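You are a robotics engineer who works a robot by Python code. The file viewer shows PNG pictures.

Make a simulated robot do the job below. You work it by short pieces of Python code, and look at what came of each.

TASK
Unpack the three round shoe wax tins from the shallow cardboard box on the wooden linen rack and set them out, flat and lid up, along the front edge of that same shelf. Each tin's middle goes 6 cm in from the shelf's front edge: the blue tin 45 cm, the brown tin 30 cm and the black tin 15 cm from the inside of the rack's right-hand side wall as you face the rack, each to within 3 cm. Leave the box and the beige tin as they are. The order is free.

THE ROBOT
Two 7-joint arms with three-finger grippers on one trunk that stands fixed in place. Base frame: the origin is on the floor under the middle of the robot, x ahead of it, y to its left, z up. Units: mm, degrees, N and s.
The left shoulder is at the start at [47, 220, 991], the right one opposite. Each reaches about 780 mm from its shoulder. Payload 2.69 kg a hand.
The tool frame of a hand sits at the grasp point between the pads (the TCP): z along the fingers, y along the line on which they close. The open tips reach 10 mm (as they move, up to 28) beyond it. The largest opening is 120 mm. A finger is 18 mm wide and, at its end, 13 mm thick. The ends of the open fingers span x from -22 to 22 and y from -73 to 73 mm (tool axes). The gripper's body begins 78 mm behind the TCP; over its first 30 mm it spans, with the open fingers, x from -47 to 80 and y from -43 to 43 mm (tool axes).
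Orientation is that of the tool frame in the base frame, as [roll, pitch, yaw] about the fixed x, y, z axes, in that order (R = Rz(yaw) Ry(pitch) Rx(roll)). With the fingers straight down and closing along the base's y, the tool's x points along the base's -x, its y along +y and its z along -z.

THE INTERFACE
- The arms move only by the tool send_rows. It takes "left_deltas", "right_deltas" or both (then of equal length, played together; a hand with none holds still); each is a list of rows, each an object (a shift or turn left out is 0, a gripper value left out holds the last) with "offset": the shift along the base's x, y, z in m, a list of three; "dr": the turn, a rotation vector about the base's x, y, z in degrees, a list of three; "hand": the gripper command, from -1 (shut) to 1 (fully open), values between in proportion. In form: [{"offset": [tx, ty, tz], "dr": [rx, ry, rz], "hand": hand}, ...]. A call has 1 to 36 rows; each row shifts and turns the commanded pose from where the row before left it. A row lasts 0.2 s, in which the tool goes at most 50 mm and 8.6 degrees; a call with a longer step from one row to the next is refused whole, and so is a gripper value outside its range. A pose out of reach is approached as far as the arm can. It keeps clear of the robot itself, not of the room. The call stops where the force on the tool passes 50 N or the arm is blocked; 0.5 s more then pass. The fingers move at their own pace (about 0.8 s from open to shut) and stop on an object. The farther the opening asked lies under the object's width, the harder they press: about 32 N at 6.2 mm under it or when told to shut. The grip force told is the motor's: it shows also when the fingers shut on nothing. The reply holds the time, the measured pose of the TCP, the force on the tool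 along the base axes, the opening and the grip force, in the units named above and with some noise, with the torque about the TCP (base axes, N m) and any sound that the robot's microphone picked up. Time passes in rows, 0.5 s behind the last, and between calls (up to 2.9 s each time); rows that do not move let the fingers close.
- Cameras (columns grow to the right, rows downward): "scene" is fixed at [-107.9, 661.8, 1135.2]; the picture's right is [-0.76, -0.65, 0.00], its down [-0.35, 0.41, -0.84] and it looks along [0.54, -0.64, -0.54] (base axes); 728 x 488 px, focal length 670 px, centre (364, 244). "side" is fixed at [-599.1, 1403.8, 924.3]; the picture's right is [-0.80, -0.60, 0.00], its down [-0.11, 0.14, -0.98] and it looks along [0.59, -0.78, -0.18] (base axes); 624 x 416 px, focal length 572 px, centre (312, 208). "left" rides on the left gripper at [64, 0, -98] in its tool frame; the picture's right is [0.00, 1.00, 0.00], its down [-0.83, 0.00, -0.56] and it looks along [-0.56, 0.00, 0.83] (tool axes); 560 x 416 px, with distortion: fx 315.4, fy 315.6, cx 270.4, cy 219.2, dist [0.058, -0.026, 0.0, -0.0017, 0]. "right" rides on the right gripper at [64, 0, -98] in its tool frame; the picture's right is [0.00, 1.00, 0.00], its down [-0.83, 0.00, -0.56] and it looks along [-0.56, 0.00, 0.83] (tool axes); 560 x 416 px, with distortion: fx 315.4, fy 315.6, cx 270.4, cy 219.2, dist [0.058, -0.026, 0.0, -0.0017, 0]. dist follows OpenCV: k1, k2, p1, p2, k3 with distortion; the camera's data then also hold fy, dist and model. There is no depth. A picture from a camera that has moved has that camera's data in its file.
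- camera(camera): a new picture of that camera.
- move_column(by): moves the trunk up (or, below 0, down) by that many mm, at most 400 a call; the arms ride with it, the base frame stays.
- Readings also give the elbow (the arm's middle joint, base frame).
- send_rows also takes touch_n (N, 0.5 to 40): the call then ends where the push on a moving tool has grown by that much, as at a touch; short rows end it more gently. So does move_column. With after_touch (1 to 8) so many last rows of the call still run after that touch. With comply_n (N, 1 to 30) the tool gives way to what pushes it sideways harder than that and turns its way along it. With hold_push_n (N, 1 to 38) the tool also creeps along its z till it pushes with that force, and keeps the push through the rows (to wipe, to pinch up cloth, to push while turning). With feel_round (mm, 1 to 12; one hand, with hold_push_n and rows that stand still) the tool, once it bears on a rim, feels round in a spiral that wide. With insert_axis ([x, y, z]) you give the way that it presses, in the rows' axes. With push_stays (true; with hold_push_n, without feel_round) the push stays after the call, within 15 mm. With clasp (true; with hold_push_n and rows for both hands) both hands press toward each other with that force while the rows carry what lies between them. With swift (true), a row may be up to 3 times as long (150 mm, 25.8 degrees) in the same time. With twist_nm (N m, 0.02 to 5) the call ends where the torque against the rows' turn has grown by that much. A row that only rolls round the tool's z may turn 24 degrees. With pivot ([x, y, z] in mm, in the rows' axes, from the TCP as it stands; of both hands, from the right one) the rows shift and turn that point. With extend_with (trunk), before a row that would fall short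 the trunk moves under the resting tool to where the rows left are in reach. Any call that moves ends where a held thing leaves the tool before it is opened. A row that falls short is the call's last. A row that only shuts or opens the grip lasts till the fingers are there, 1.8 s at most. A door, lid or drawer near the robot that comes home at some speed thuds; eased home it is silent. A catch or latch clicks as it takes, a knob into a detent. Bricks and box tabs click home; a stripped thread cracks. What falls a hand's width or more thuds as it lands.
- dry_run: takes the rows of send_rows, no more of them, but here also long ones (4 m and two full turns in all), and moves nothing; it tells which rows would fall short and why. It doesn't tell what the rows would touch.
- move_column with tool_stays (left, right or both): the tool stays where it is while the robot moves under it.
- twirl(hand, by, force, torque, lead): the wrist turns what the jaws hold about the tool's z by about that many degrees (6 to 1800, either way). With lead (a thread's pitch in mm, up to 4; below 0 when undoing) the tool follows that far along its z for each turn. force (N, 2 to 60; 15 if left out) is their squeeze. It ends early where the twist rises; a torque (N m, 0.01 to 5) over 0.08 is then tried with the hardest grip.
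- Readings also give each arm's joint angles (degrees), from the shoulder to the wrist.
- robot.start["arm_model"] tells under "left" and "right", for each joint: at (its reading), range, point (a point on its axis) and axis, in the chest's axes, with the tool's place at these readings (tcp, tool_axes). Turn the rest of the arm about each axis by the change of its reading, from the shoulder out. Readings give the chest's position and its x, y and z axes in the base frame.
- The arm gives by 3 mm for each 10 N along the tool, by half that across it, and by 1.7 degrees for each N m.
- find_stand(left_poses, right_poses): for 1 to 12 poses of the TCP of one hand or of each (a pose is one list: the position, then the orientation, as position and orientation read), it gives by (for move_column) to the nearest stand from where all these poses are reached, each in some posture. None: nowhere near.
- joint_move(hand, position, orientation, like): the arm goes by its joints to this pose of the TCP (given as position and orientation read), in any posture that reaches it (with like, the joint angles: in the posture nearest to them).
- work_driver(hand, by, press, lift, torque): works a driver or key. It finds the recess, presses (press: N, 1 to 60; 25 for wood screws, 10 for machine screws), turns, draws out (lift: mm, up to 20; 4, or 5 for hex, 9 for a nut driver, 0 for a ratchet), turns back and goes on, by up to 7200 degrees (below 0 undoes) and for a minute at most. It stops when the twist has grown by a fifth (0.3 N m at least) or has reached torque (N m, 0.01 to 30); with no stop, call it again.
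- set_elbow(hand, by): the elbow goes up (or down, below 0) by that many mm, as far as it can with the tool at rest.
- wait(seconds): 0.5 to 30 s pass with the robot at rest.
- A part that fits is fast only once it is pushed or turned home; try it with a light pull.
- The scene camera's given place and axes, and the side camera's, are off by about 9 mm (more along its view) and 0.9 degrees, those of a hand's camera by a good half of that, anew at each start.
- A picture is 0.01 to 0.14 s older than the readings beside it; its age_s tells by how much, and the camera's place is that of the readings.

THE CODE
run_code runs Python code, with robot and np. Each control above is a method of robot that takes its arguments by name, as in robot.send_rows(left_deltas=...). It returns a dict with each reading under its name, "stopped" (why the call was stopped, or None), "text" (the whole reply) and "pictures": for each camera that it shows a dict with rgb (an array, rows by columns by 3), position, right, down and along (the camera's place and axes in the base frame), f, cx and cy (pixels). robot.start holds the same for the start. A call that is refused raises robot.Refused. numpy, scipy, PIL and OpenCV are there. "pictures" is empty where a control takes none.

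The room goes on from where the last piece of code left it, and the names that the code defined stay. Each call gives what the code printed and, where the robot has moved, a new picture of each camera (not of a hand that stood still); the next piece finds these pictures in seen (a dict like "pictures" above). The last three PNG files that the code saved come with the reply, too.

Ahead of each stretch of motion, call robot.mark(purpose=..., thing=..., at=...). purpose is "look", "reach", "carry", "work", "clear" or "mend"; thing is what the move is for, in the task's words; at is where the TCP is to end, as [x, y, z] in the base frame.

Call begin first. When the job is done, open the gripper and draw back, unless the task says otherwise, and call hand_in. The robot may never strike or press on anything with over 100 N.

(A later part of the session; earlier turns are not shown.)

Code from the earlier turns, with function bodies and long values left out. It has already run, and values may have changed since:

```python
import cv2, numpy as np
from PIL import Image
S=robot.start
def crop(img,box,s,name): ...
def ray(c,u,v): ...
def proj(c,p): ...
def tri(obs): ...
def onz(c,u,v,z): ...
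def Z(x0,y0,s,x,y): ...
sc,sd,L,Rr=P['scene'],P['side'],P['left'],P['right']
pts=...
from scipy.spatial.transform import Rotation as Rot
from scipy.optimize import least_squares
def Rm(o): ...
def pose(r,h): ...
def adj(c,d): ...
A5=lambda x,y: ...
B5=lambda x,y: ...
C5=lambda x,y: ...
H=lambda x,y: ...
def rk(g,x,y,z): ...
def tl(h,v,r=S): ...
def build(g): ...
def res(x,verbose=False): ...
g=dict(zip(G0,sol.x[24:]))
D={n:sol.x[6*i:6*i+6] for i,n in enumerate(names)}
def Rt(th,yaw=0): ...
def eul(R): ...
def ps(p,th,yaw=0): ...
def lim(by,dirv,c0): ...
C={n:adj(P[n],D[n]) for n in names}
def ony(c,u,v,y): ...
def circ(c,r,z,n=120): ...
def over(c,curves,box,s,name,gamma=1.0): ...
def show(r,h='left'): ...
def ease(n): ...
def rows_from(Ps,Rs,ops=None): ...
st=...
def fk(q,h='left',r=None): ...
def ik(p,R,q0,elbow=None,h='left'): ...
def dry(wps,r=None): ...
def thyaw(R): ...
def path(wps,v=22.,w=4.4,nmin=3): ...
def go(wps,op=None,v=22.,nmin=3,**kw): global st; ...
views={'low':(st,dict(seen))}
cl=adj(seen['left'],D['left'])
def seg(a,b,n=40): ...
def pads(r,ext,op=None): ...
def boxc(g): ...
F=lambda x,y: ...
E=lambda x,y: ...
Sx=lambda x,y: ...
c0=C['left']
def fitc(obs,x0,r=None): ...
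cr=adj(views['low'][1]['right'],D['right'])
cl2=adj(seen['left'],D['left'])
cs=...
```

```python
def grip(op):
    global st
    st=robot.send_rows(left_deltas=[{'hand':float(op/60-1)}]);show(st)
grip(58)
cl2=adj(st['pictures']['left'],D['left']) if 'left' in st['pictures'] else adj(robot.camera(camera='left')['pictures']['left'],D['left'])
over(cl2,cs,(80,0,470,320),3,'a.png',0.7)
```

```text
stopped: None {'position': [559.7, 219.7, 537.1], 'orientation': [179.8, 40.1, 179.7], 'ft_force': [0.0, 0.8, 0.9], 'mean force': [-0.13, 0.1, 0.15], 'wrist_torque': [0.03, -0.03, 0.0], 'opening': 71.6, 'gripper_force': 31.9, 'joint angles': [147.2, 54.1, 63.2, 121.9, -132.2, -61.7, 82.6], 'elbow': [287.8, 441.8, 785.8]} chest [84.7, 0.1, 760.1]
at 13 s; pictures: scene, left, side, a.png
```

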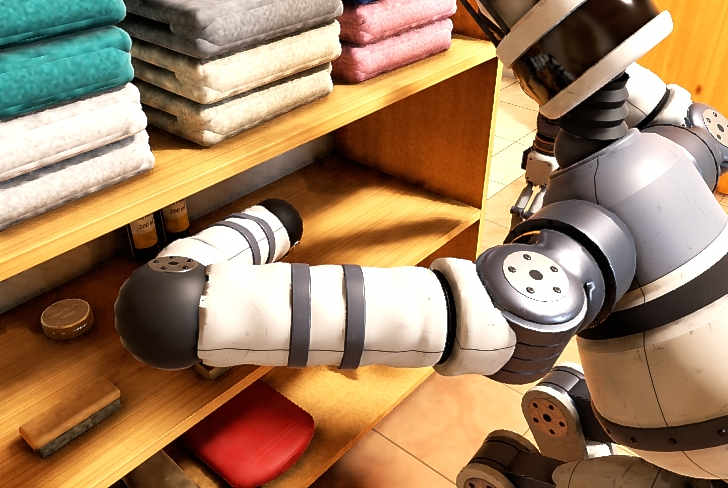

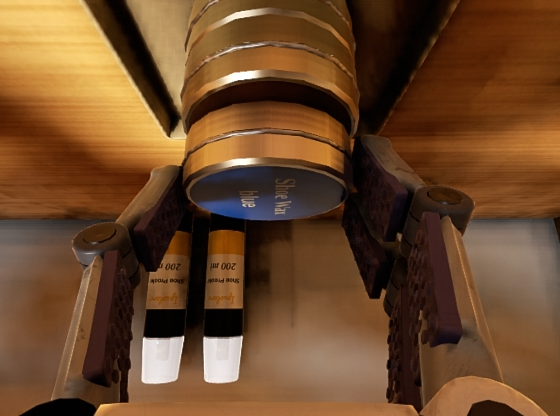

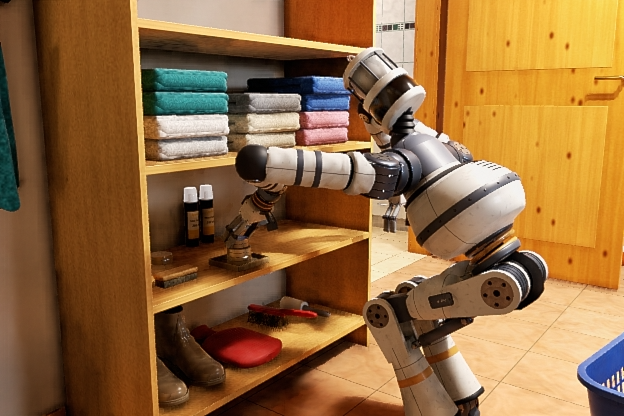

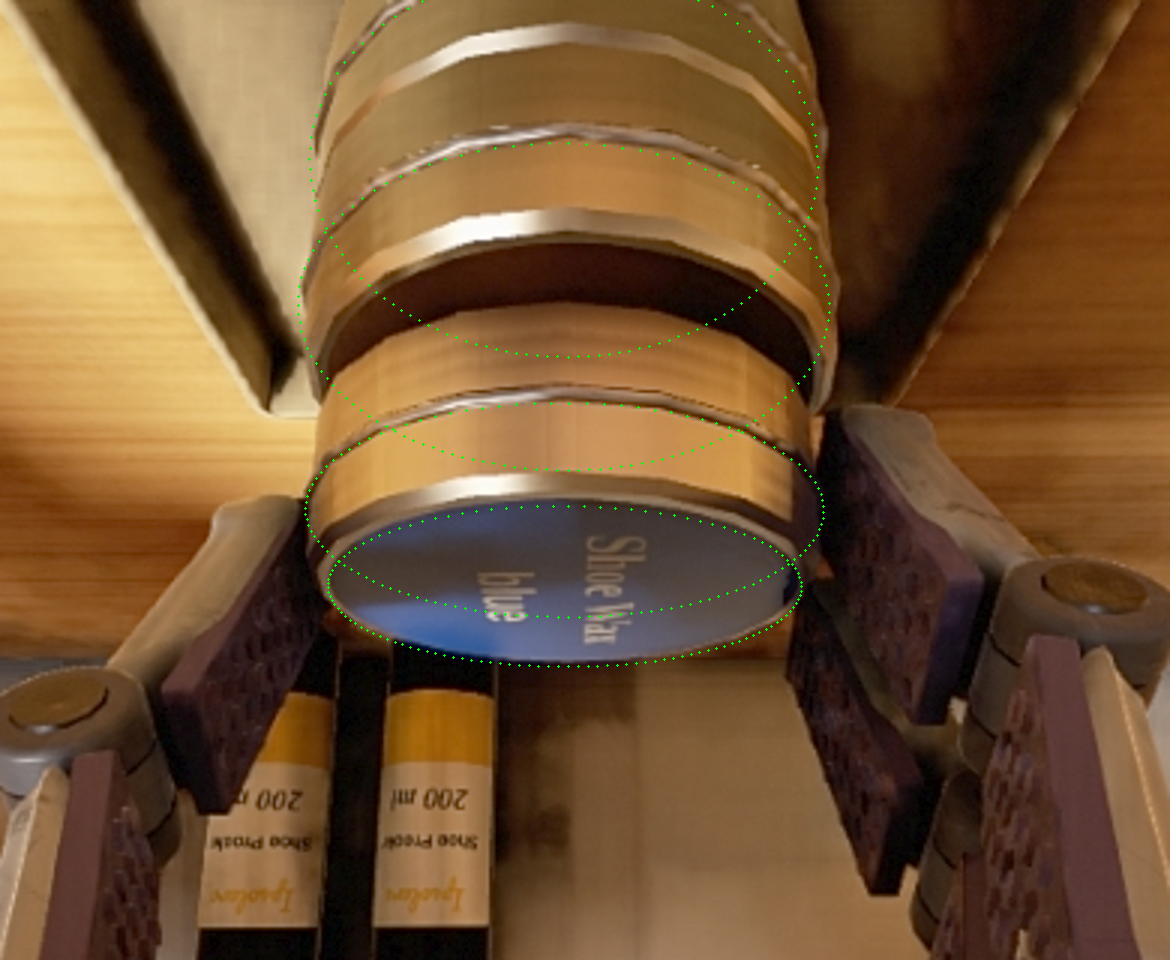

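```python
robot.mark(purpose='carry',thing='blue tin',at=[520,88,483])
go([([555,217,553],40),([535,140,553],40),([521,92,528],40),([520,88,495],40)],v=17)
```

```text
stopped: stopped in row 9 (left hand): the held thing left the tool; the commanded pose is now the measured one {'position': [520.0, 88.9, 512.5], 'orientation': [179.8, 40.1, 179.8], 'ft_force': [-0.1, -0.6, -1.3], 'wrist_torque': [0.01, 0.0, 0.02], 'opening': 58.0, 'gripper_force': 0.1, 'joint angles': [140.6, 29.5, 66.9, 123.4, -135.8, -77.2, 105.2], 'elbow': [363.7, 340.1, 774.4]} chest [84.9, 0.1, 759.6]
at 15 s; pictures: scene, left, side
```

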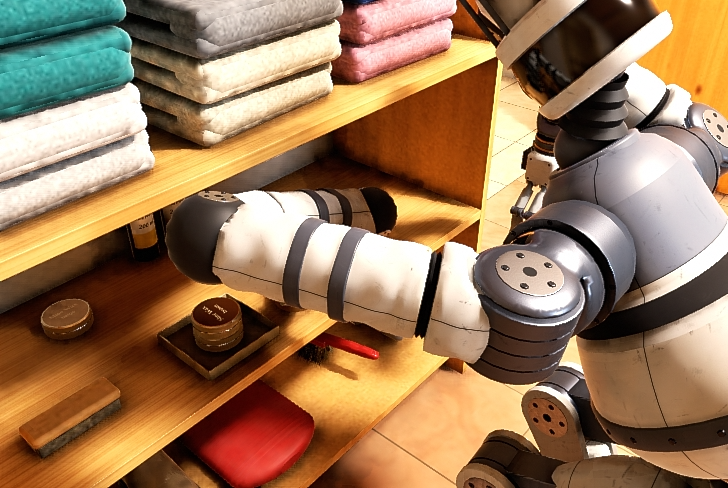

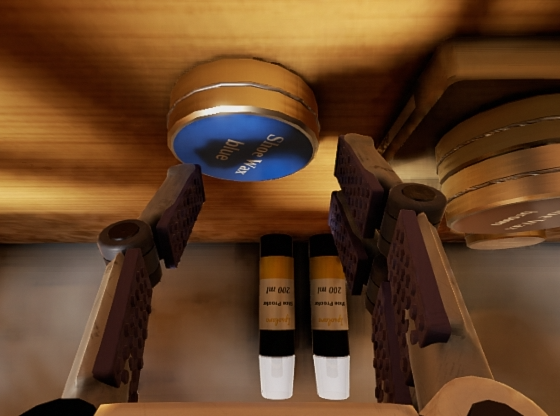

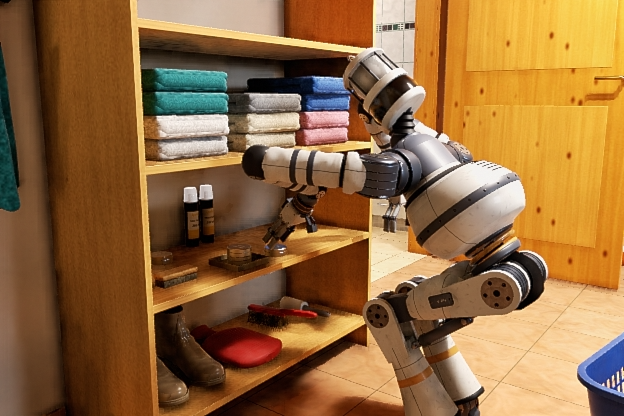

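```python
print(st['text'])
views['drop']=(st,dict(seen))
cl3=adj(seen['left'],D['left'])
over(cl3,pads(st,26.5)+boxc(g),(80,0,470,320),4,'a.png',0.7)
over(adj(seen['side'],D['side']),[],(200,180,330,290),9,'b.png',0.7)
over(adj(seen['scene'],D['scene']),[circ((561,220),32.6,501.5)]+boxc(g),(150,270,330,390),7,'c.png',0.6)
```

```text
t: 15.2
left_position: [520.0, 88.9, 512.5]
left_orientation: [179.8, 40.1, 179.8]
left_ft_force: [-0.1, -0.6, -1.3]
left_wrist_torque: [0.01, 0.0, 0.02]
left_opening: 58.0
left_gripper_force: 0.1
left_joint angles: [140.6, 29.5, 66.9, 123.4, -135.8, -77.2, 105.2]
left_elbow: [363.7, 340.1, 774.4]
right_position: [334.1, -340.9, 496.0]
right_orientation: [180.0, -0.1, 179.9]
right_ft_force: [0.1, -0.5, 0.7]
right_wrist_torque: [0.01, -0.04, -0.02]
right_opening: 120.1
right_gripper_force: 0.1
right_joint angles: [169.4, -19.1, -45.3, 135.2, 81.8, -45.5, -98.6]
right_elbow: [334.4, -144.0, 900.4]
left joints allow a turn about the tool's z of: [300.0, -110.0]
trunk travel left (down, up): [-121.0, 317.0]
chest position: [84.9, 0.1, 759.6]
chest axes: [[0.7382, -0.0001, -0.6746], [0.0, 1.0, -0.0001], [0.6746, 0.0, 0.7382]]
stopped in row 9 (left hand): the held thing left the tool; the commanded pose is now the measured one
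at 15 s; pictures: a.png, b.png, c.png
```

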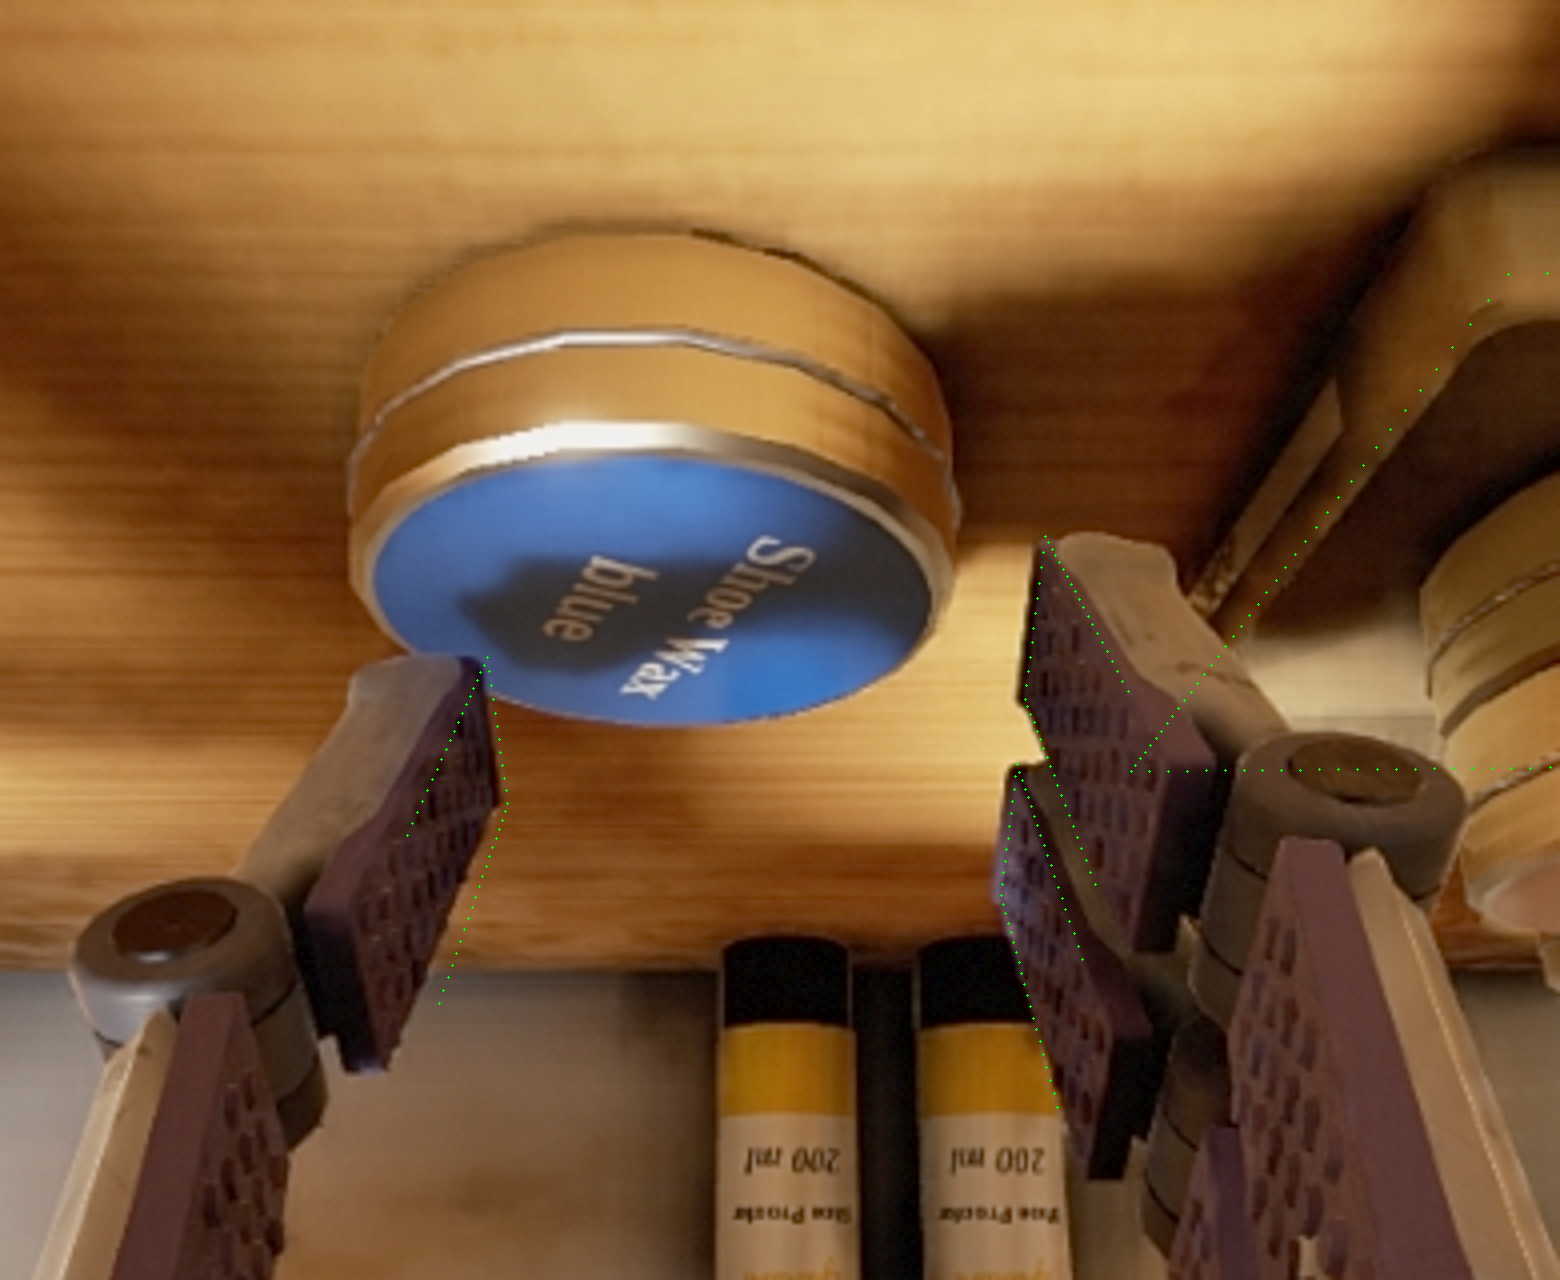

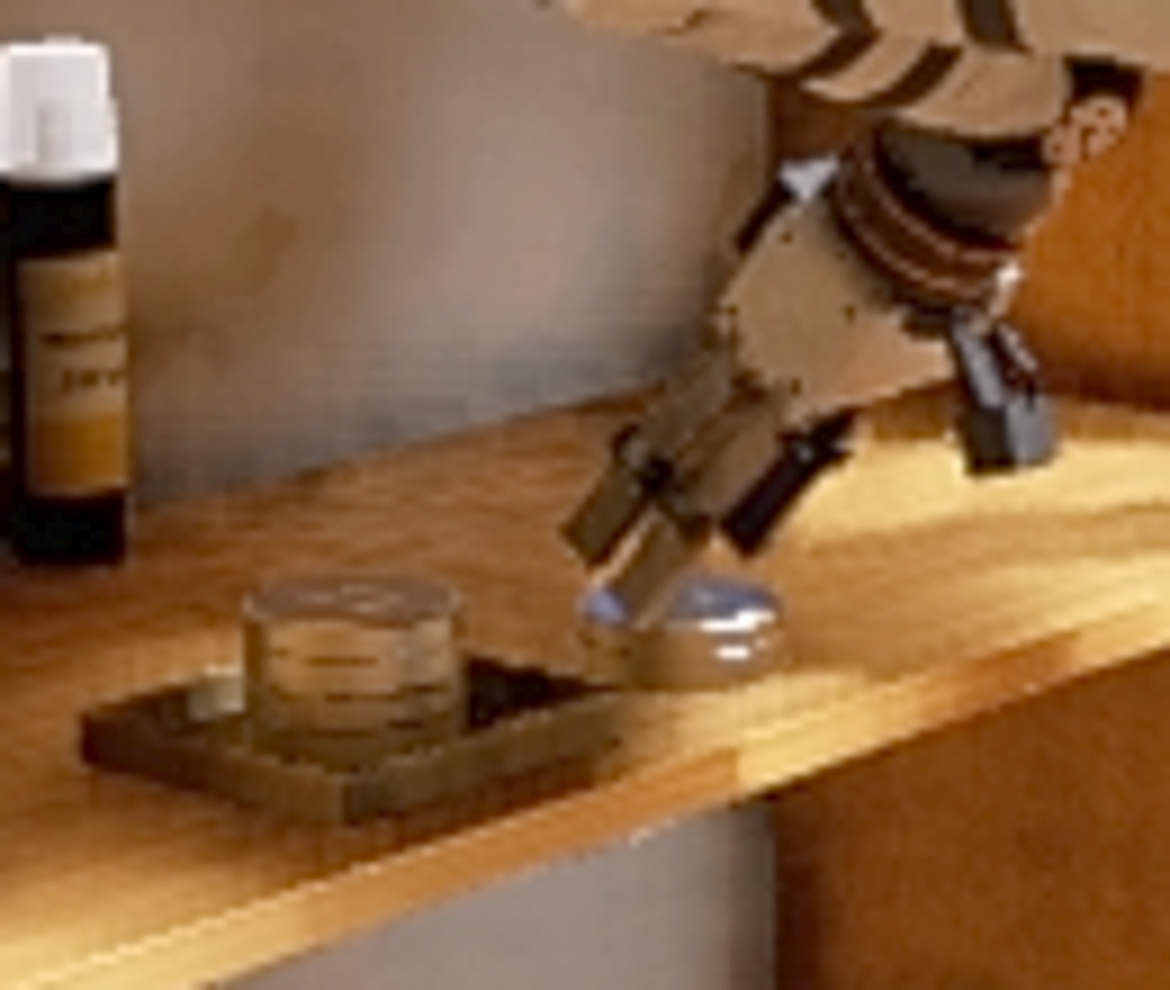

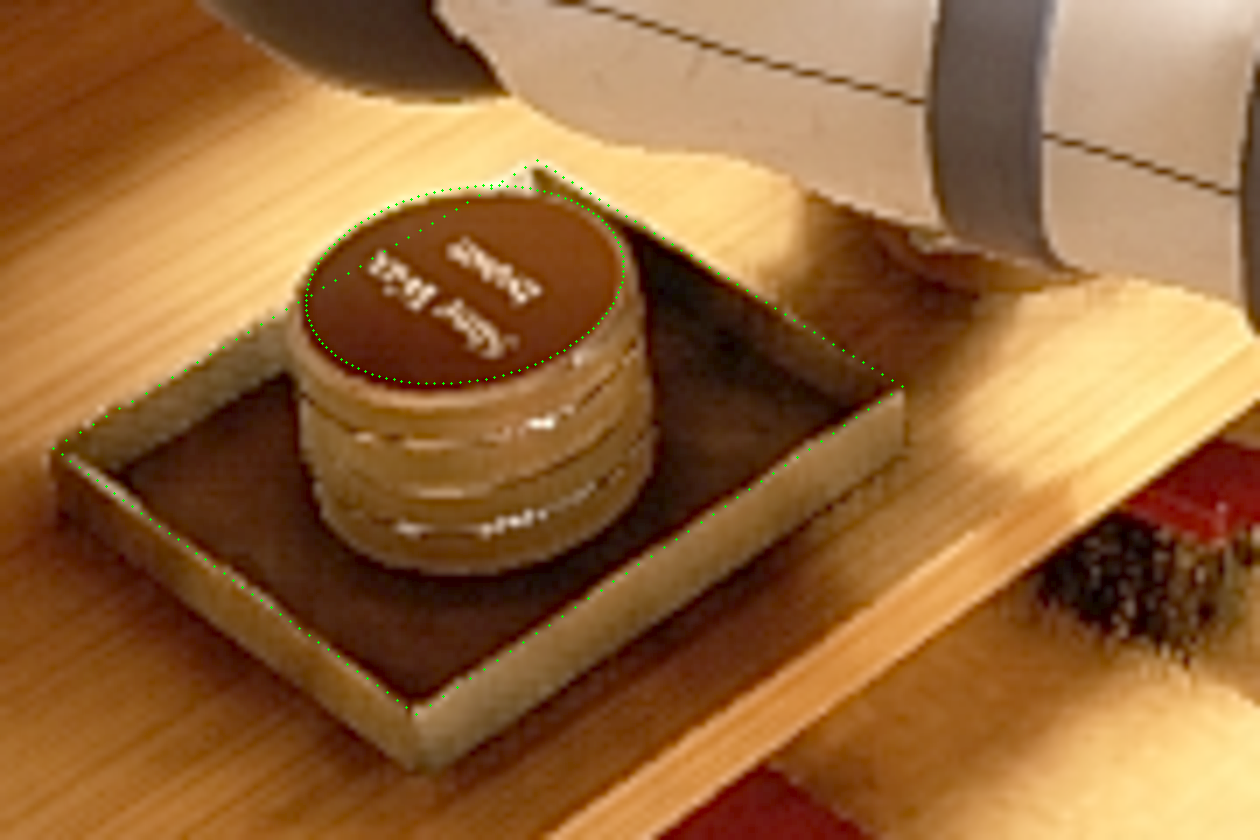

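```python
lab3=[(cl3,F(*a)) for a in [(372,580),(931,592),(640,456),(670,726),(490,690),(500,474),(800,484),(850,691)]]
lab2=[(adj(views['g1'][1]['left'],D['left']),F(*a)) for a in [(447,772),(1071,772),(760,670),(760,885),(600,686),(900,682)]]
lab1=[(cl,F(*a)) for a in [(515,792),(985,792),(750,714),(750,871),(600,733),(900,732)]]
print('stack top',fitc(lab1+lab2,[571,220,525,32.4]))
for r_ in (32.2,32.6): print(r_,fitc(lab3,[530,80,472],r=r_),fitc(lab2,[571,220,525],r=r_),fitc(lab1,[571,220,525],r=r_))
print('side',onz(C['side'],*Z(200,180,9,683,598),472))
c2=lab2[0][0]
for r_ in (35.8,):
  print('blue seam',fitc([(c2,F(*a)) for a in [(420,660),(520,575),(640,538),(770,526),(900,540),(1010,572),(1102,660)]],[571,220,515],r=r_))
  print('brown seam',fitc([(c2,F(*a)) for a in [(408,385),(480,268),(620,197),(755,172),(900,196),(1040,268),(1117,380)]],[561,220,491],r=r_))
  print('blue seam now',fitc([(cl3,F(*a)) for a in [(352,470),(380,415),(460,365),(565,338),(690,338),(800,362),(885,402),(945,460)]],[530,80,462],r=r_))
```

```text
stack top (array([566.1, 219.9, 527. ,  31.1]), np.float64(1.7))
32.2 (array([543. ,  76.8, 475.1]), np.float64(0.6)) (array([571.1, 220.1, 524.9]), np.float64(0.2)) (array([570.7, 219.4, 525.9]), np.float64(0.6))
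32.6 (array([544.7,  76.6, 474.2]), np.float64(0.6)) (array([572.7, 220.1, 524.3]), np.float64(0.2)) (array([572.8, 219.3, 525.2]), np.float64(0.6))
side [544.6  76.6 472. ]
blue seam (array([571.2, 220.4, 514. ]), np.float64(1.1))
brown seam (array([560.5, 220.5, 490.2]), np.float64(1.5))
blue seam now (array([542.7,  77.2, 464.9]), np.float64(0.3))
at 15 s; pictures: none, as the robot has not moved
```

```python
def gpose(c,zb,th,d=6.5,low=1.2,yaw=0):
    t=np.radians(th);f=np.array([np.cos(np.radians(yaw)),np.sin(np.radians(yaw))]);xy=np.array(c)+f*(d-24.8*np.sin(t))
    return [float(xy[0]),float(xy[1]),float(zb+low+22*np.sin(t)+24.8*np.cos(t))]
gp=gpose((543,77),451.3,29);print(gp)
robot.mark(purpose='mend',thing='blue tin',at=gp)
Ps,Rs=path([([531,78,511],31),(gp,29)],nmin=9)
print([p.round().tolist() for p in Ps])
if go([([531,78,511],31),(gp,29)],op=92,nmin=9):
    c=adj(robot.camera(camera='left')['pictures']['left'],D['left'])
    over(c,[circ((543,77),32.2,475.1)]+pads(st,24.8,72),(80,0,470,320),3,'a.png',0.7)
```

```text
[537.4767214178909, 77.0, 484.8563803824764]
[[520.0, 89.0, 512.0], [521.0, 88.0, 512.0], [522.0, 86.0, 512.0], [524.0, 84.0, 512.0], [527.0, 80.0, 512.0], [530.0, 78.0, 511.0], [534.0, 77.0, 505.0], [536.0, 77.0, 494.0], [537.0, 77.0, 488.0], [537.0, 77.0, 485.0]]
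stopped: None {'position': [538.2, 75.5, 483.8], 'orientation': [179.8, 29.2, -180.0], 'ft_force': [-0.1, 0.5, 1.0], 'wrist_torque': [0.02, -0.04, 0.02], 'opening': 91.7, 'gripper_force': 0.2, 'joint angles': [139.0, 25.8, 68.2, 109.7, -121.8, -69.6, 93.9], 'elbow': [373.8, 319.4, 765.8]} chest [84.9, 0.1, 759.6]
at 18 s; pictures: scene, left, side, a.png
```

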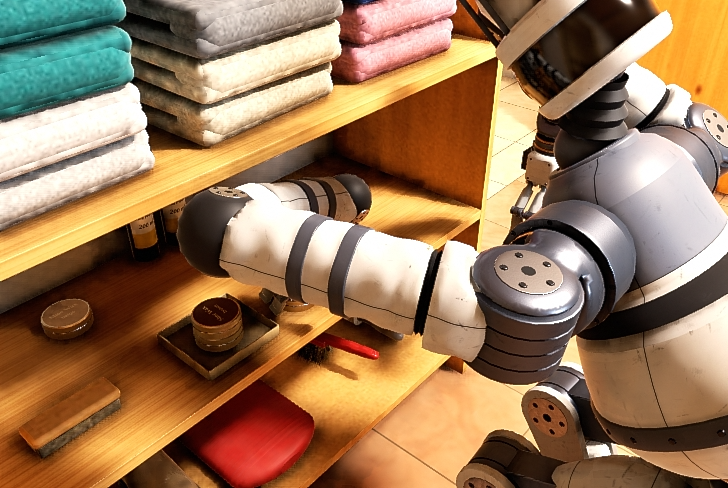

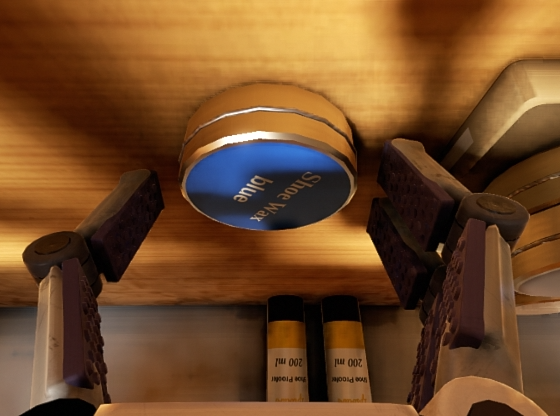

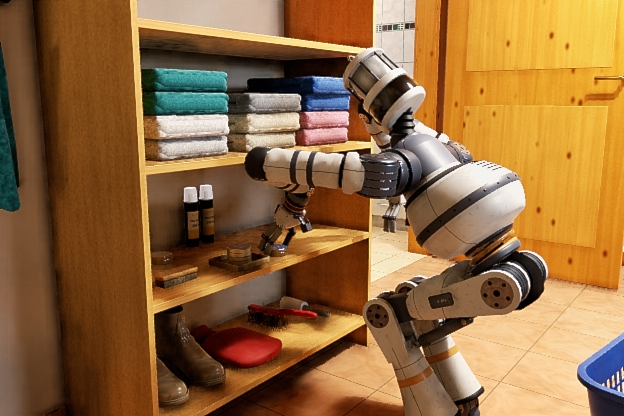

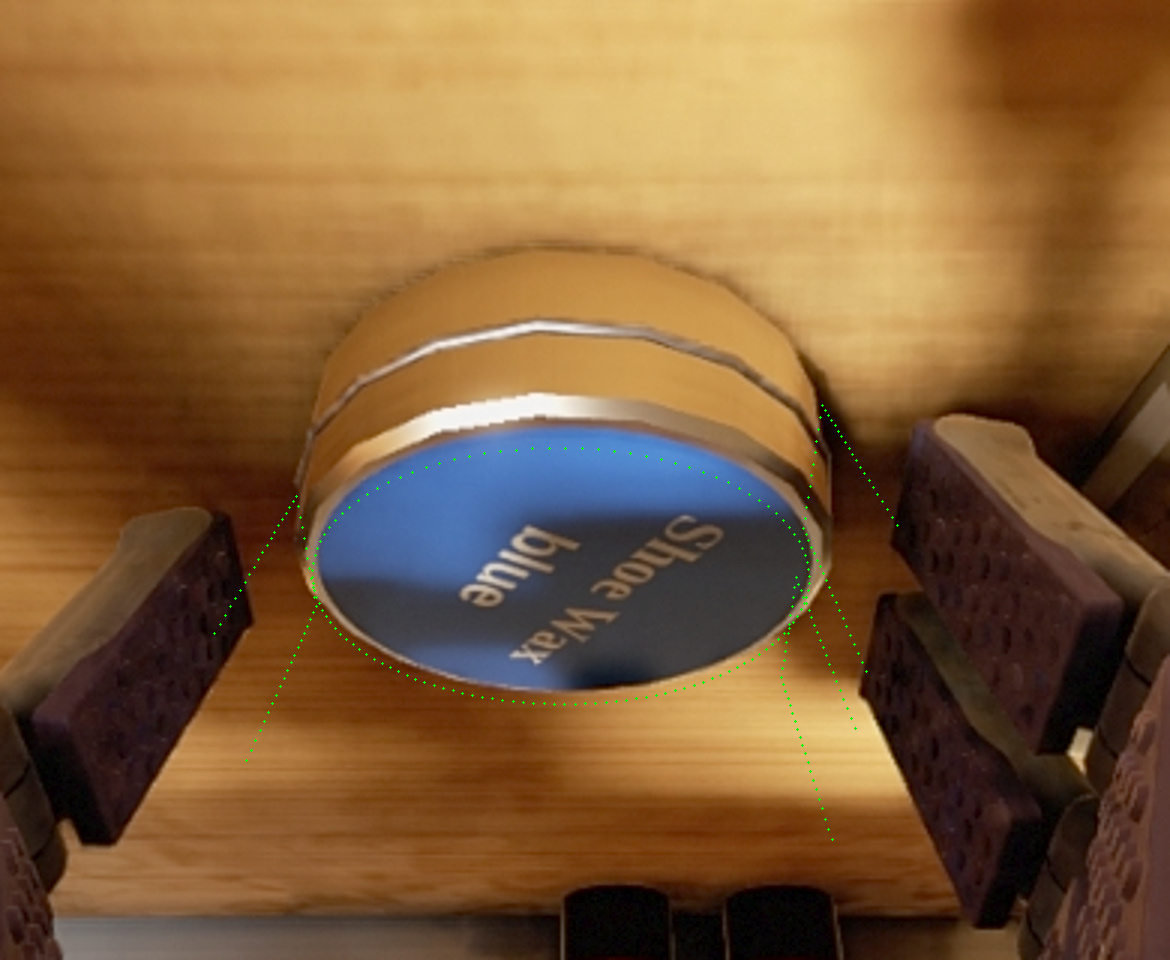

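```python
F3=lambda x,y:Z(80,0,3,x,y)
print(fitc([(c,F3(*a)) for a in [(317,556),(811,556),(560,421),(560,690),(420,447),(700,443),(420,663),(700,668)]],[543,77,474],r=32.2))
grip(66.5)
def look(name='a.png',curves=()):
    c=adj(robot.camera(camera='left')['pictures']['left'],D['left']);over(c,list(curves),(80,0,470,320),3,name,0.7);return c
cg=look(curves=pads(st,24.8))
```

```text
(array([541.8,  77.4, 472.7]), np.float64(0.7))
stopped: None {'position': [538.2, 75.4, 483.9], 'orientation': [179.8, 29.2, -180.0], 'ft_force': [0.2, 0.4, -0.8], 'mean force': [-0.1, -0.03, -0.07], 'wrist_torque': [-0.05, 0.02, -0.01], 'opening': 72.2, 'gripper_force': 18.7, 'joint angles': [139.0, 25.8, 68.2, 109.8, -121.9, -69.6, 94.0], 'elbow': [373.8, 319.4, 765.8]} chest [84.9, 0.1, 759.6]
at 19 s; pictures: scene, left, side, a.png
```

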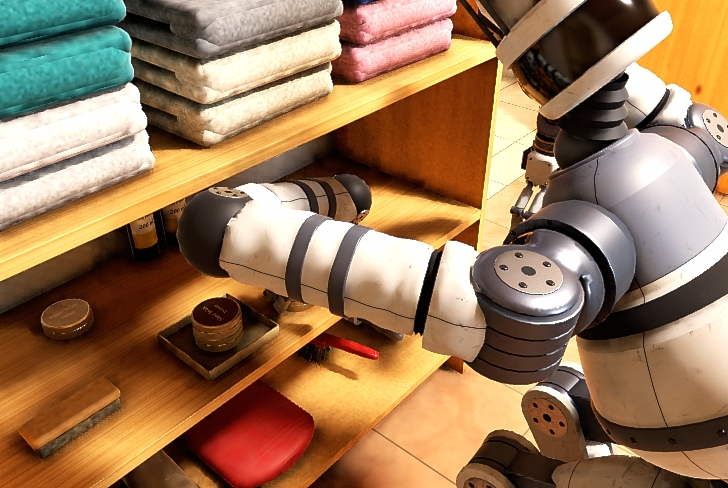

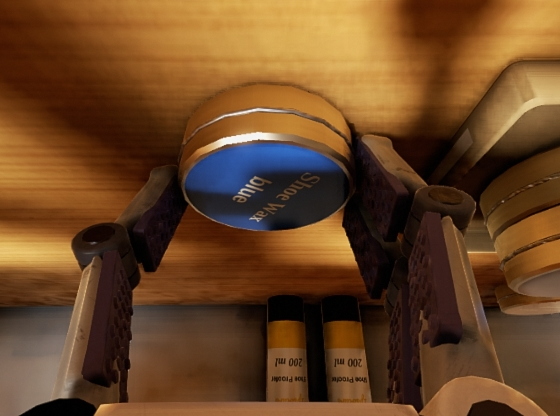

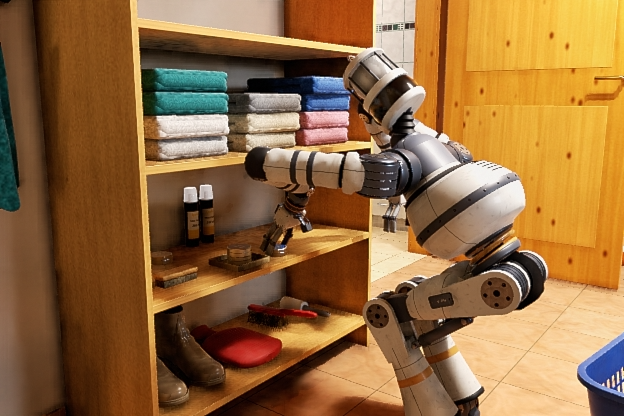

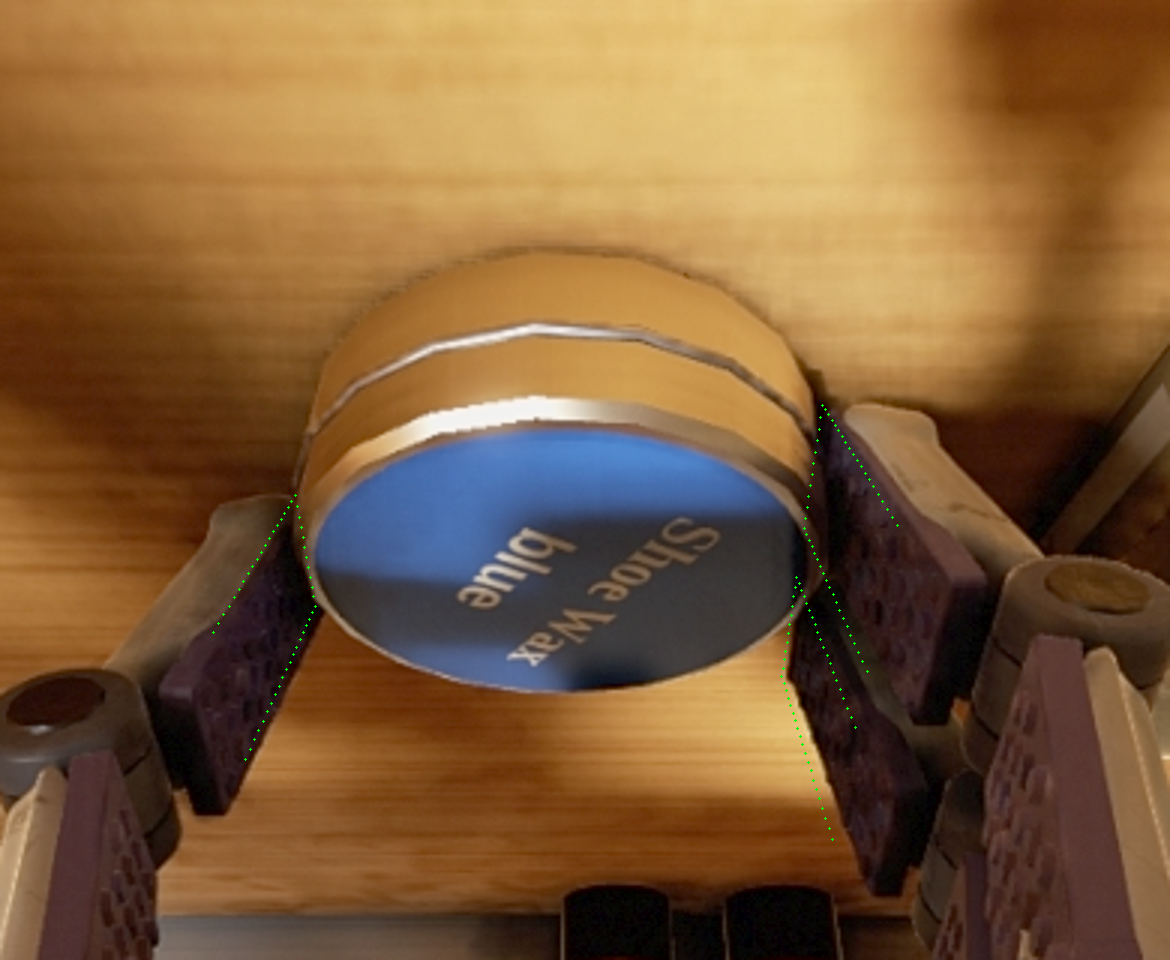

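```python
robot.mark(purpose='mend',thing='blue tin',at=[525.5,86.5,484])
go([([536,77.5,493],29.2),([527.5,85,494],29.2),([525.5,86.5,489],29.2)],v=7)
ch=look(curves=pads(st,24.8))
```

```text
stopped: None {'position': [525.3, 88.5, 490.4], 'orientation': [-179.7, 28.8, -179.8], 'ft_force': [-0.1, 0.4, -1.1], 'wrist_torque': [0.02, -0.01, 0.01], 'opening': 72.2, 'gripper_force': 19.0, 'joint angles': [140.4, 28.8, 67.8, 114.4, -121.8, -70.2, 95.1], 'elbow': [365.4, 338.7, 774.9]} chest [84.9, 0.1, 759.6]
at 20 s; pictures: scene, left, side, a.png
```

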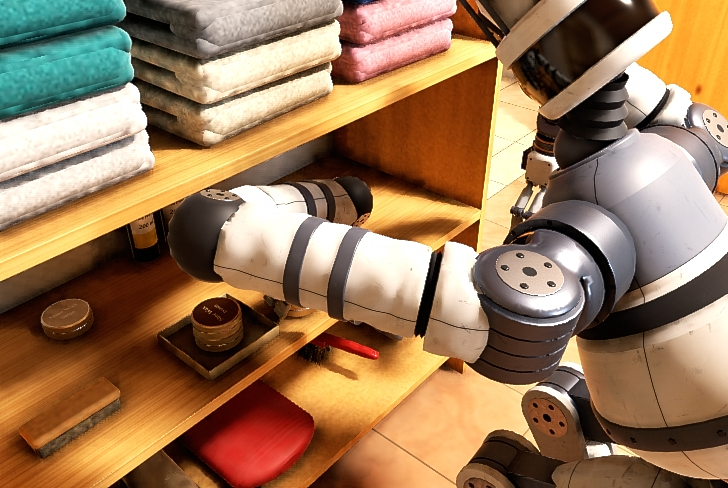

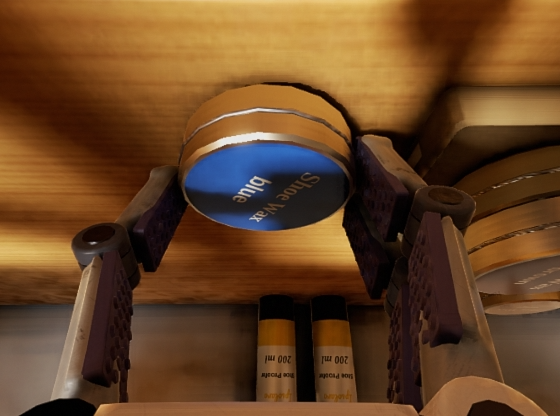

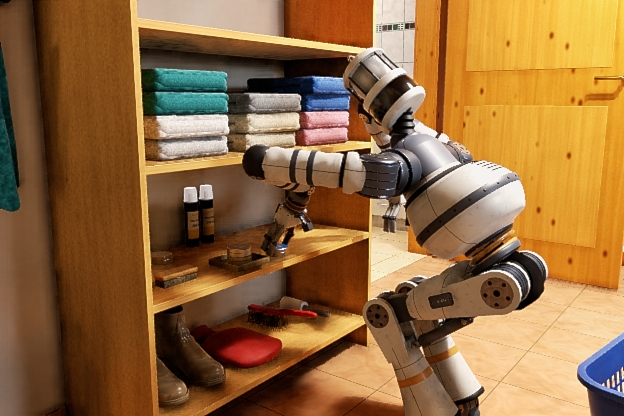

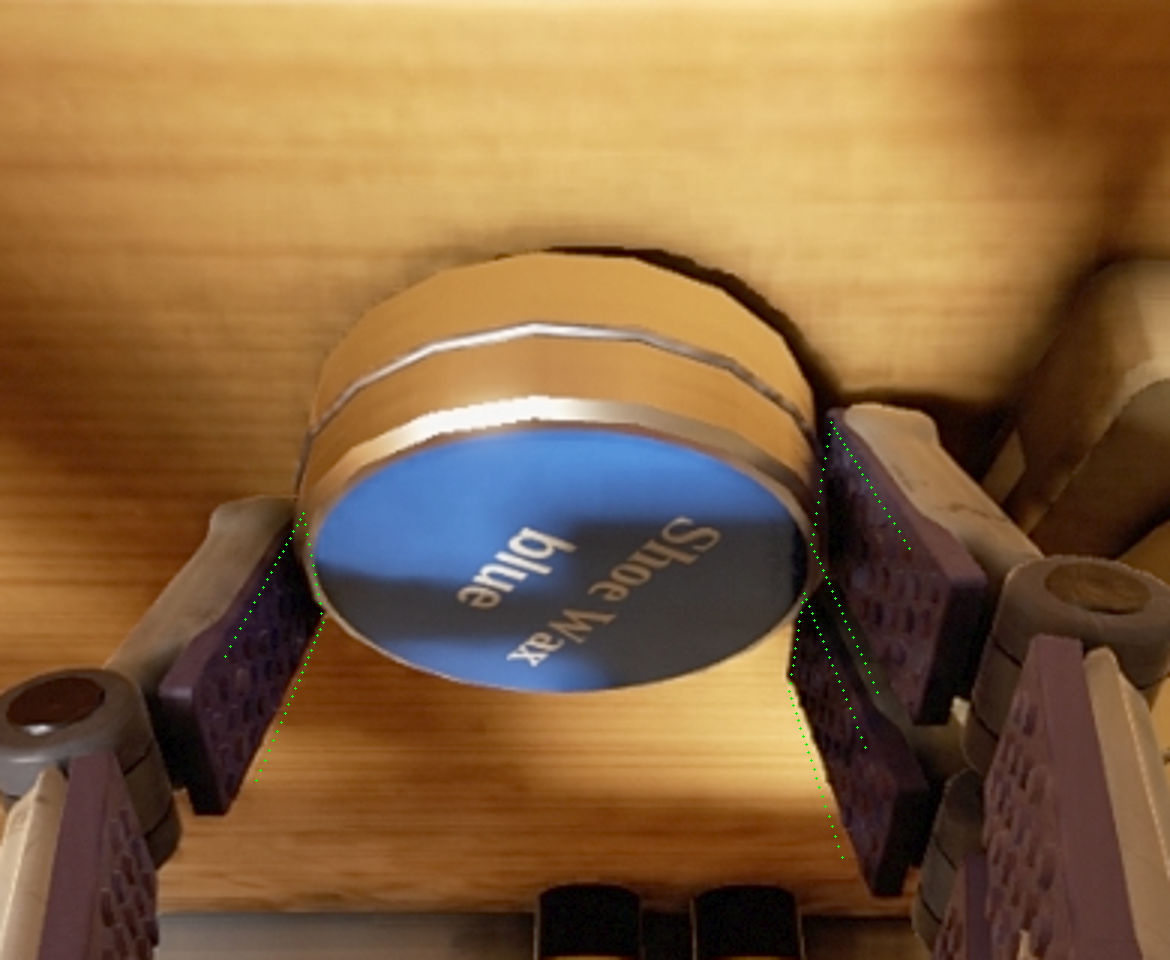

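```python
def fresh():
    global st
    r=robot.camera(camera='left')
    if 'left_position' in r: st=r
    else:
        c=r['pictures']['left'];B=np.stack([c['right'],c['down'],c['along']],1);p0,R0_=pose(S,'left');B0=np.stack([L['right'],L['down'],L['along']],1)
        R=Rot.from_matrix(B@B0.T@R0_).as_matrix();st=dict(st);st['left_position']=(c['position']-R@R0_.T@(L['position']-p0)).round(1).tolist();st['left_orientation']=eul(R)
    print('now',st['left_position'],np.round(st['left_orientation'],1),'left_position' in r)
def setdown(z):
    global st
    fresh();dz=z-st['left_position'][2];n=max(2,int(np.ceil(-dz/3)))
    st=robot.send_rows(left_deltas=[{'offset':[0,0,dz/n/1000]}]*n,touch_n=3);show(st)
setdown(483.2)
robot.mark(purpose='clear',thing='blue tin',at=[512,92,525])
grip(91);fresh()
robot.mark(purpose='reach',thing='brown tin',at=[557,219.5,511])
go([([514,90,518],31),([506,130,540],33),([510,205,540],33),([528,219.5,524],31)],v=18)
fresh()
cb=look(curves=[circ((560.5,220.3),32.2,501.2)]+boxc(g))
```

```text
now [524.9, 88.8, 488.2] [-179.9   28.9 -180. ] False
stopped: None {'position': [524.1, 88.2, 484.5], 'orientation': [-179.7, 28.8, -179.8], 'ft_force': [-0.1, -0.7, -0.4], 'wrist_torque': [0.01, -0.02, 0.0], 'opening': 72.2, 'gripper_force': 19.2, 'joint angles': [139.8, 28.6, 67.4, 114.1, -122.6, -69.8, 95.5], 'elbow': [365.7, 337.1, 773.2]} chest [84.9, 0.1, 759.6]
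stopped: None {'position': [524.1, 88.1, 484.5], 'orientation': [-179.7, 28.9, -179.8], 'ft_force': [-0.2, -0.1, 0.2], 'mean force': [0.29, 0.01, -0.19], 'wrist_torque': [-0.02, 0.02, -0.01], 'opening': 91.1, 'gripper_force': 0.0, 'joint angles': [139.8, 28.6, 67.4, 114.1, -122.6, -69.8, 95.5], 'elbow': [365.7, 337.1, 773.2]} chest [84.9, 0.1, 759.6]
now [523.3, 88.0, 483.3] [-179.8   28.8 -179.9] False
stopped: None {'position': [528.5, 220.5, 525.7], 'orientation': [179.7, 30.9, 179.7], 'ft_force': [0.5, 0.4, 0.3], 'wrist_torque': [0.02, -0.02, 0.0], 'opening': 91.1, 'gripper_force': 0.1, 'joint angles': [147.6, 55.3, 64.8, 122.8, -120.7, -64.6, 76.4], 'elbow': [281.2, 445.8, 782.8]} chest [84.6, 0.1, 760.5]
now [528.8, 220.2, 524.9] [179.8  30.8 179.6] False
at 24 s; pictures: scene, left, side, a.png
```

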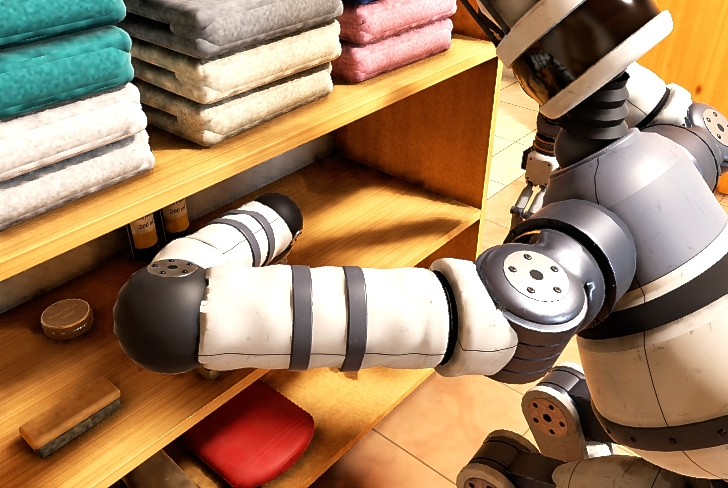

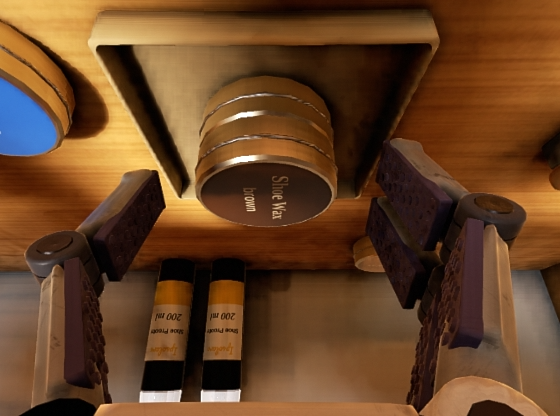

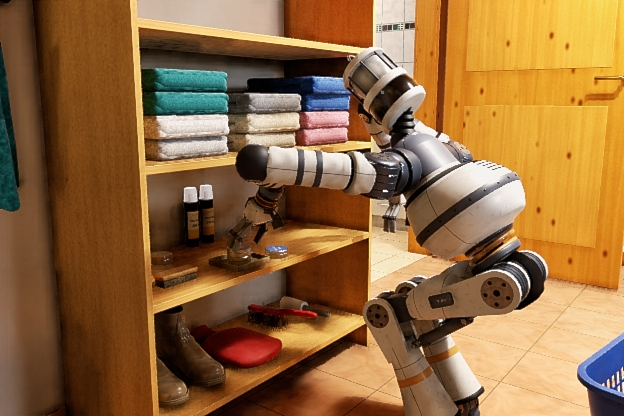

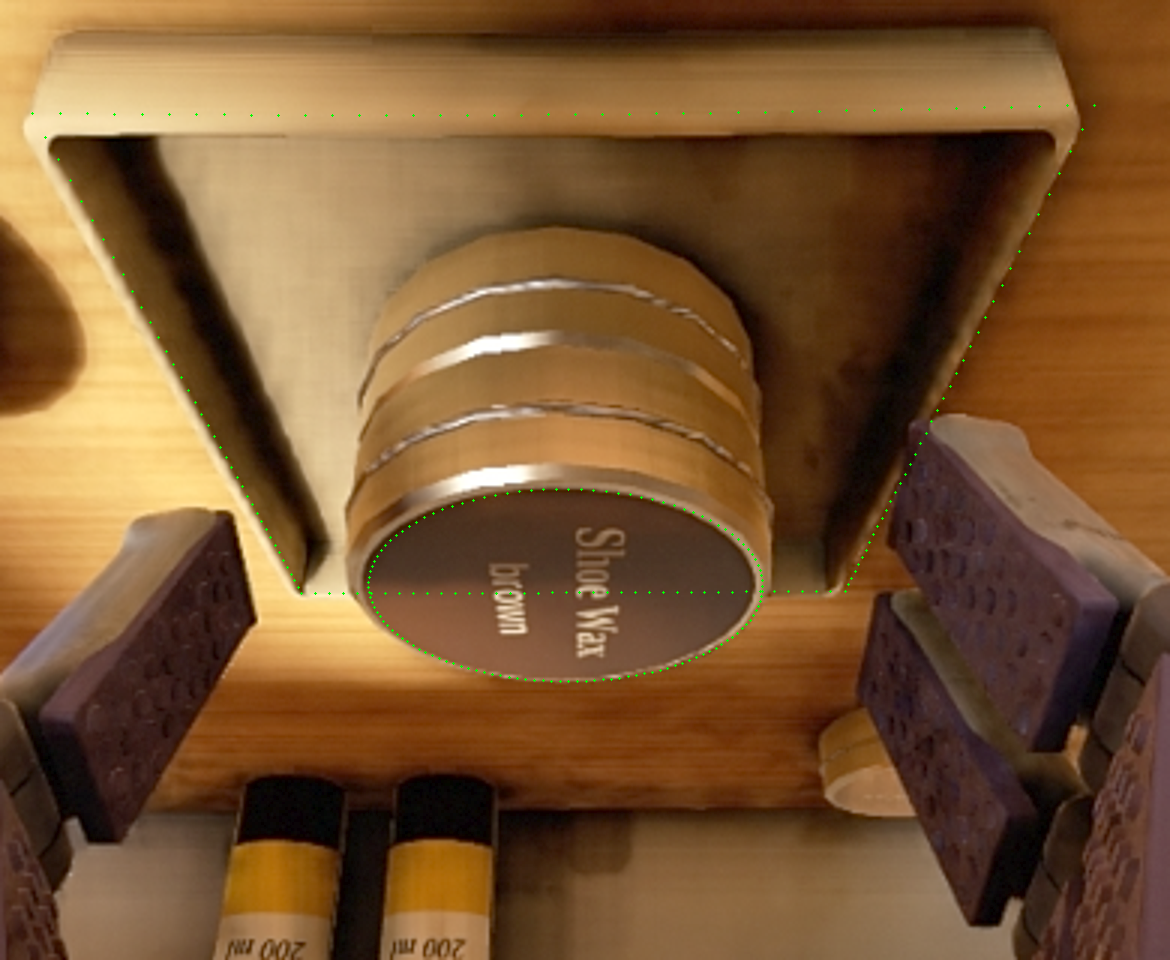

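```python
robot.mark(purpose='reach',thing='brown tin',at=[557,219,511])
if go([([556.8,219,510.8],29.5)],v=9):
    fresh();c=look('b.png')
    # where the well-held blue lid lay in this camera
    ref=[F3(*a) for a in [(317,556),(811,556),(560,421),(560,690),(420,447),(700,443),(420,663),(700,668)]]
    def drawref(name):
        im=np.array(Image.open(name))
        for u,v in ref: cv2.circle(im,(int((u-80+.5)*3),int((v+.5)*3)),4,(0,255,0),-1)
        Image.fromarray(im).save(name)
    drawref('b.png')
    print(fk(st['left_joint angles'])[2][5].round())
```

```text
stopped: None {'position': [556.8, 217.3, 511.9], 'orientation': [179.8, 29.8, -179.7], 'ft_force': [-0.1, -0.9, 0.6], 'wrist_torque': [0.0, 0.03, -0.02], 'opening': 90.8, 'gripper_force': 0.1, 'joint angles': [145.4, 50.6, 64.5, 114.3, -118.7, -61.3, 74.0], 'elbow': [299.6, 428.2, 783.0]} chest [84.6, 0.1, 760.5]
now [557.5, 218.8, 509.4] [ 179.9   29.7 -179.8] False
[448. 217. 702.]
at 26 s; pictures: scene, left, side, b.png
```

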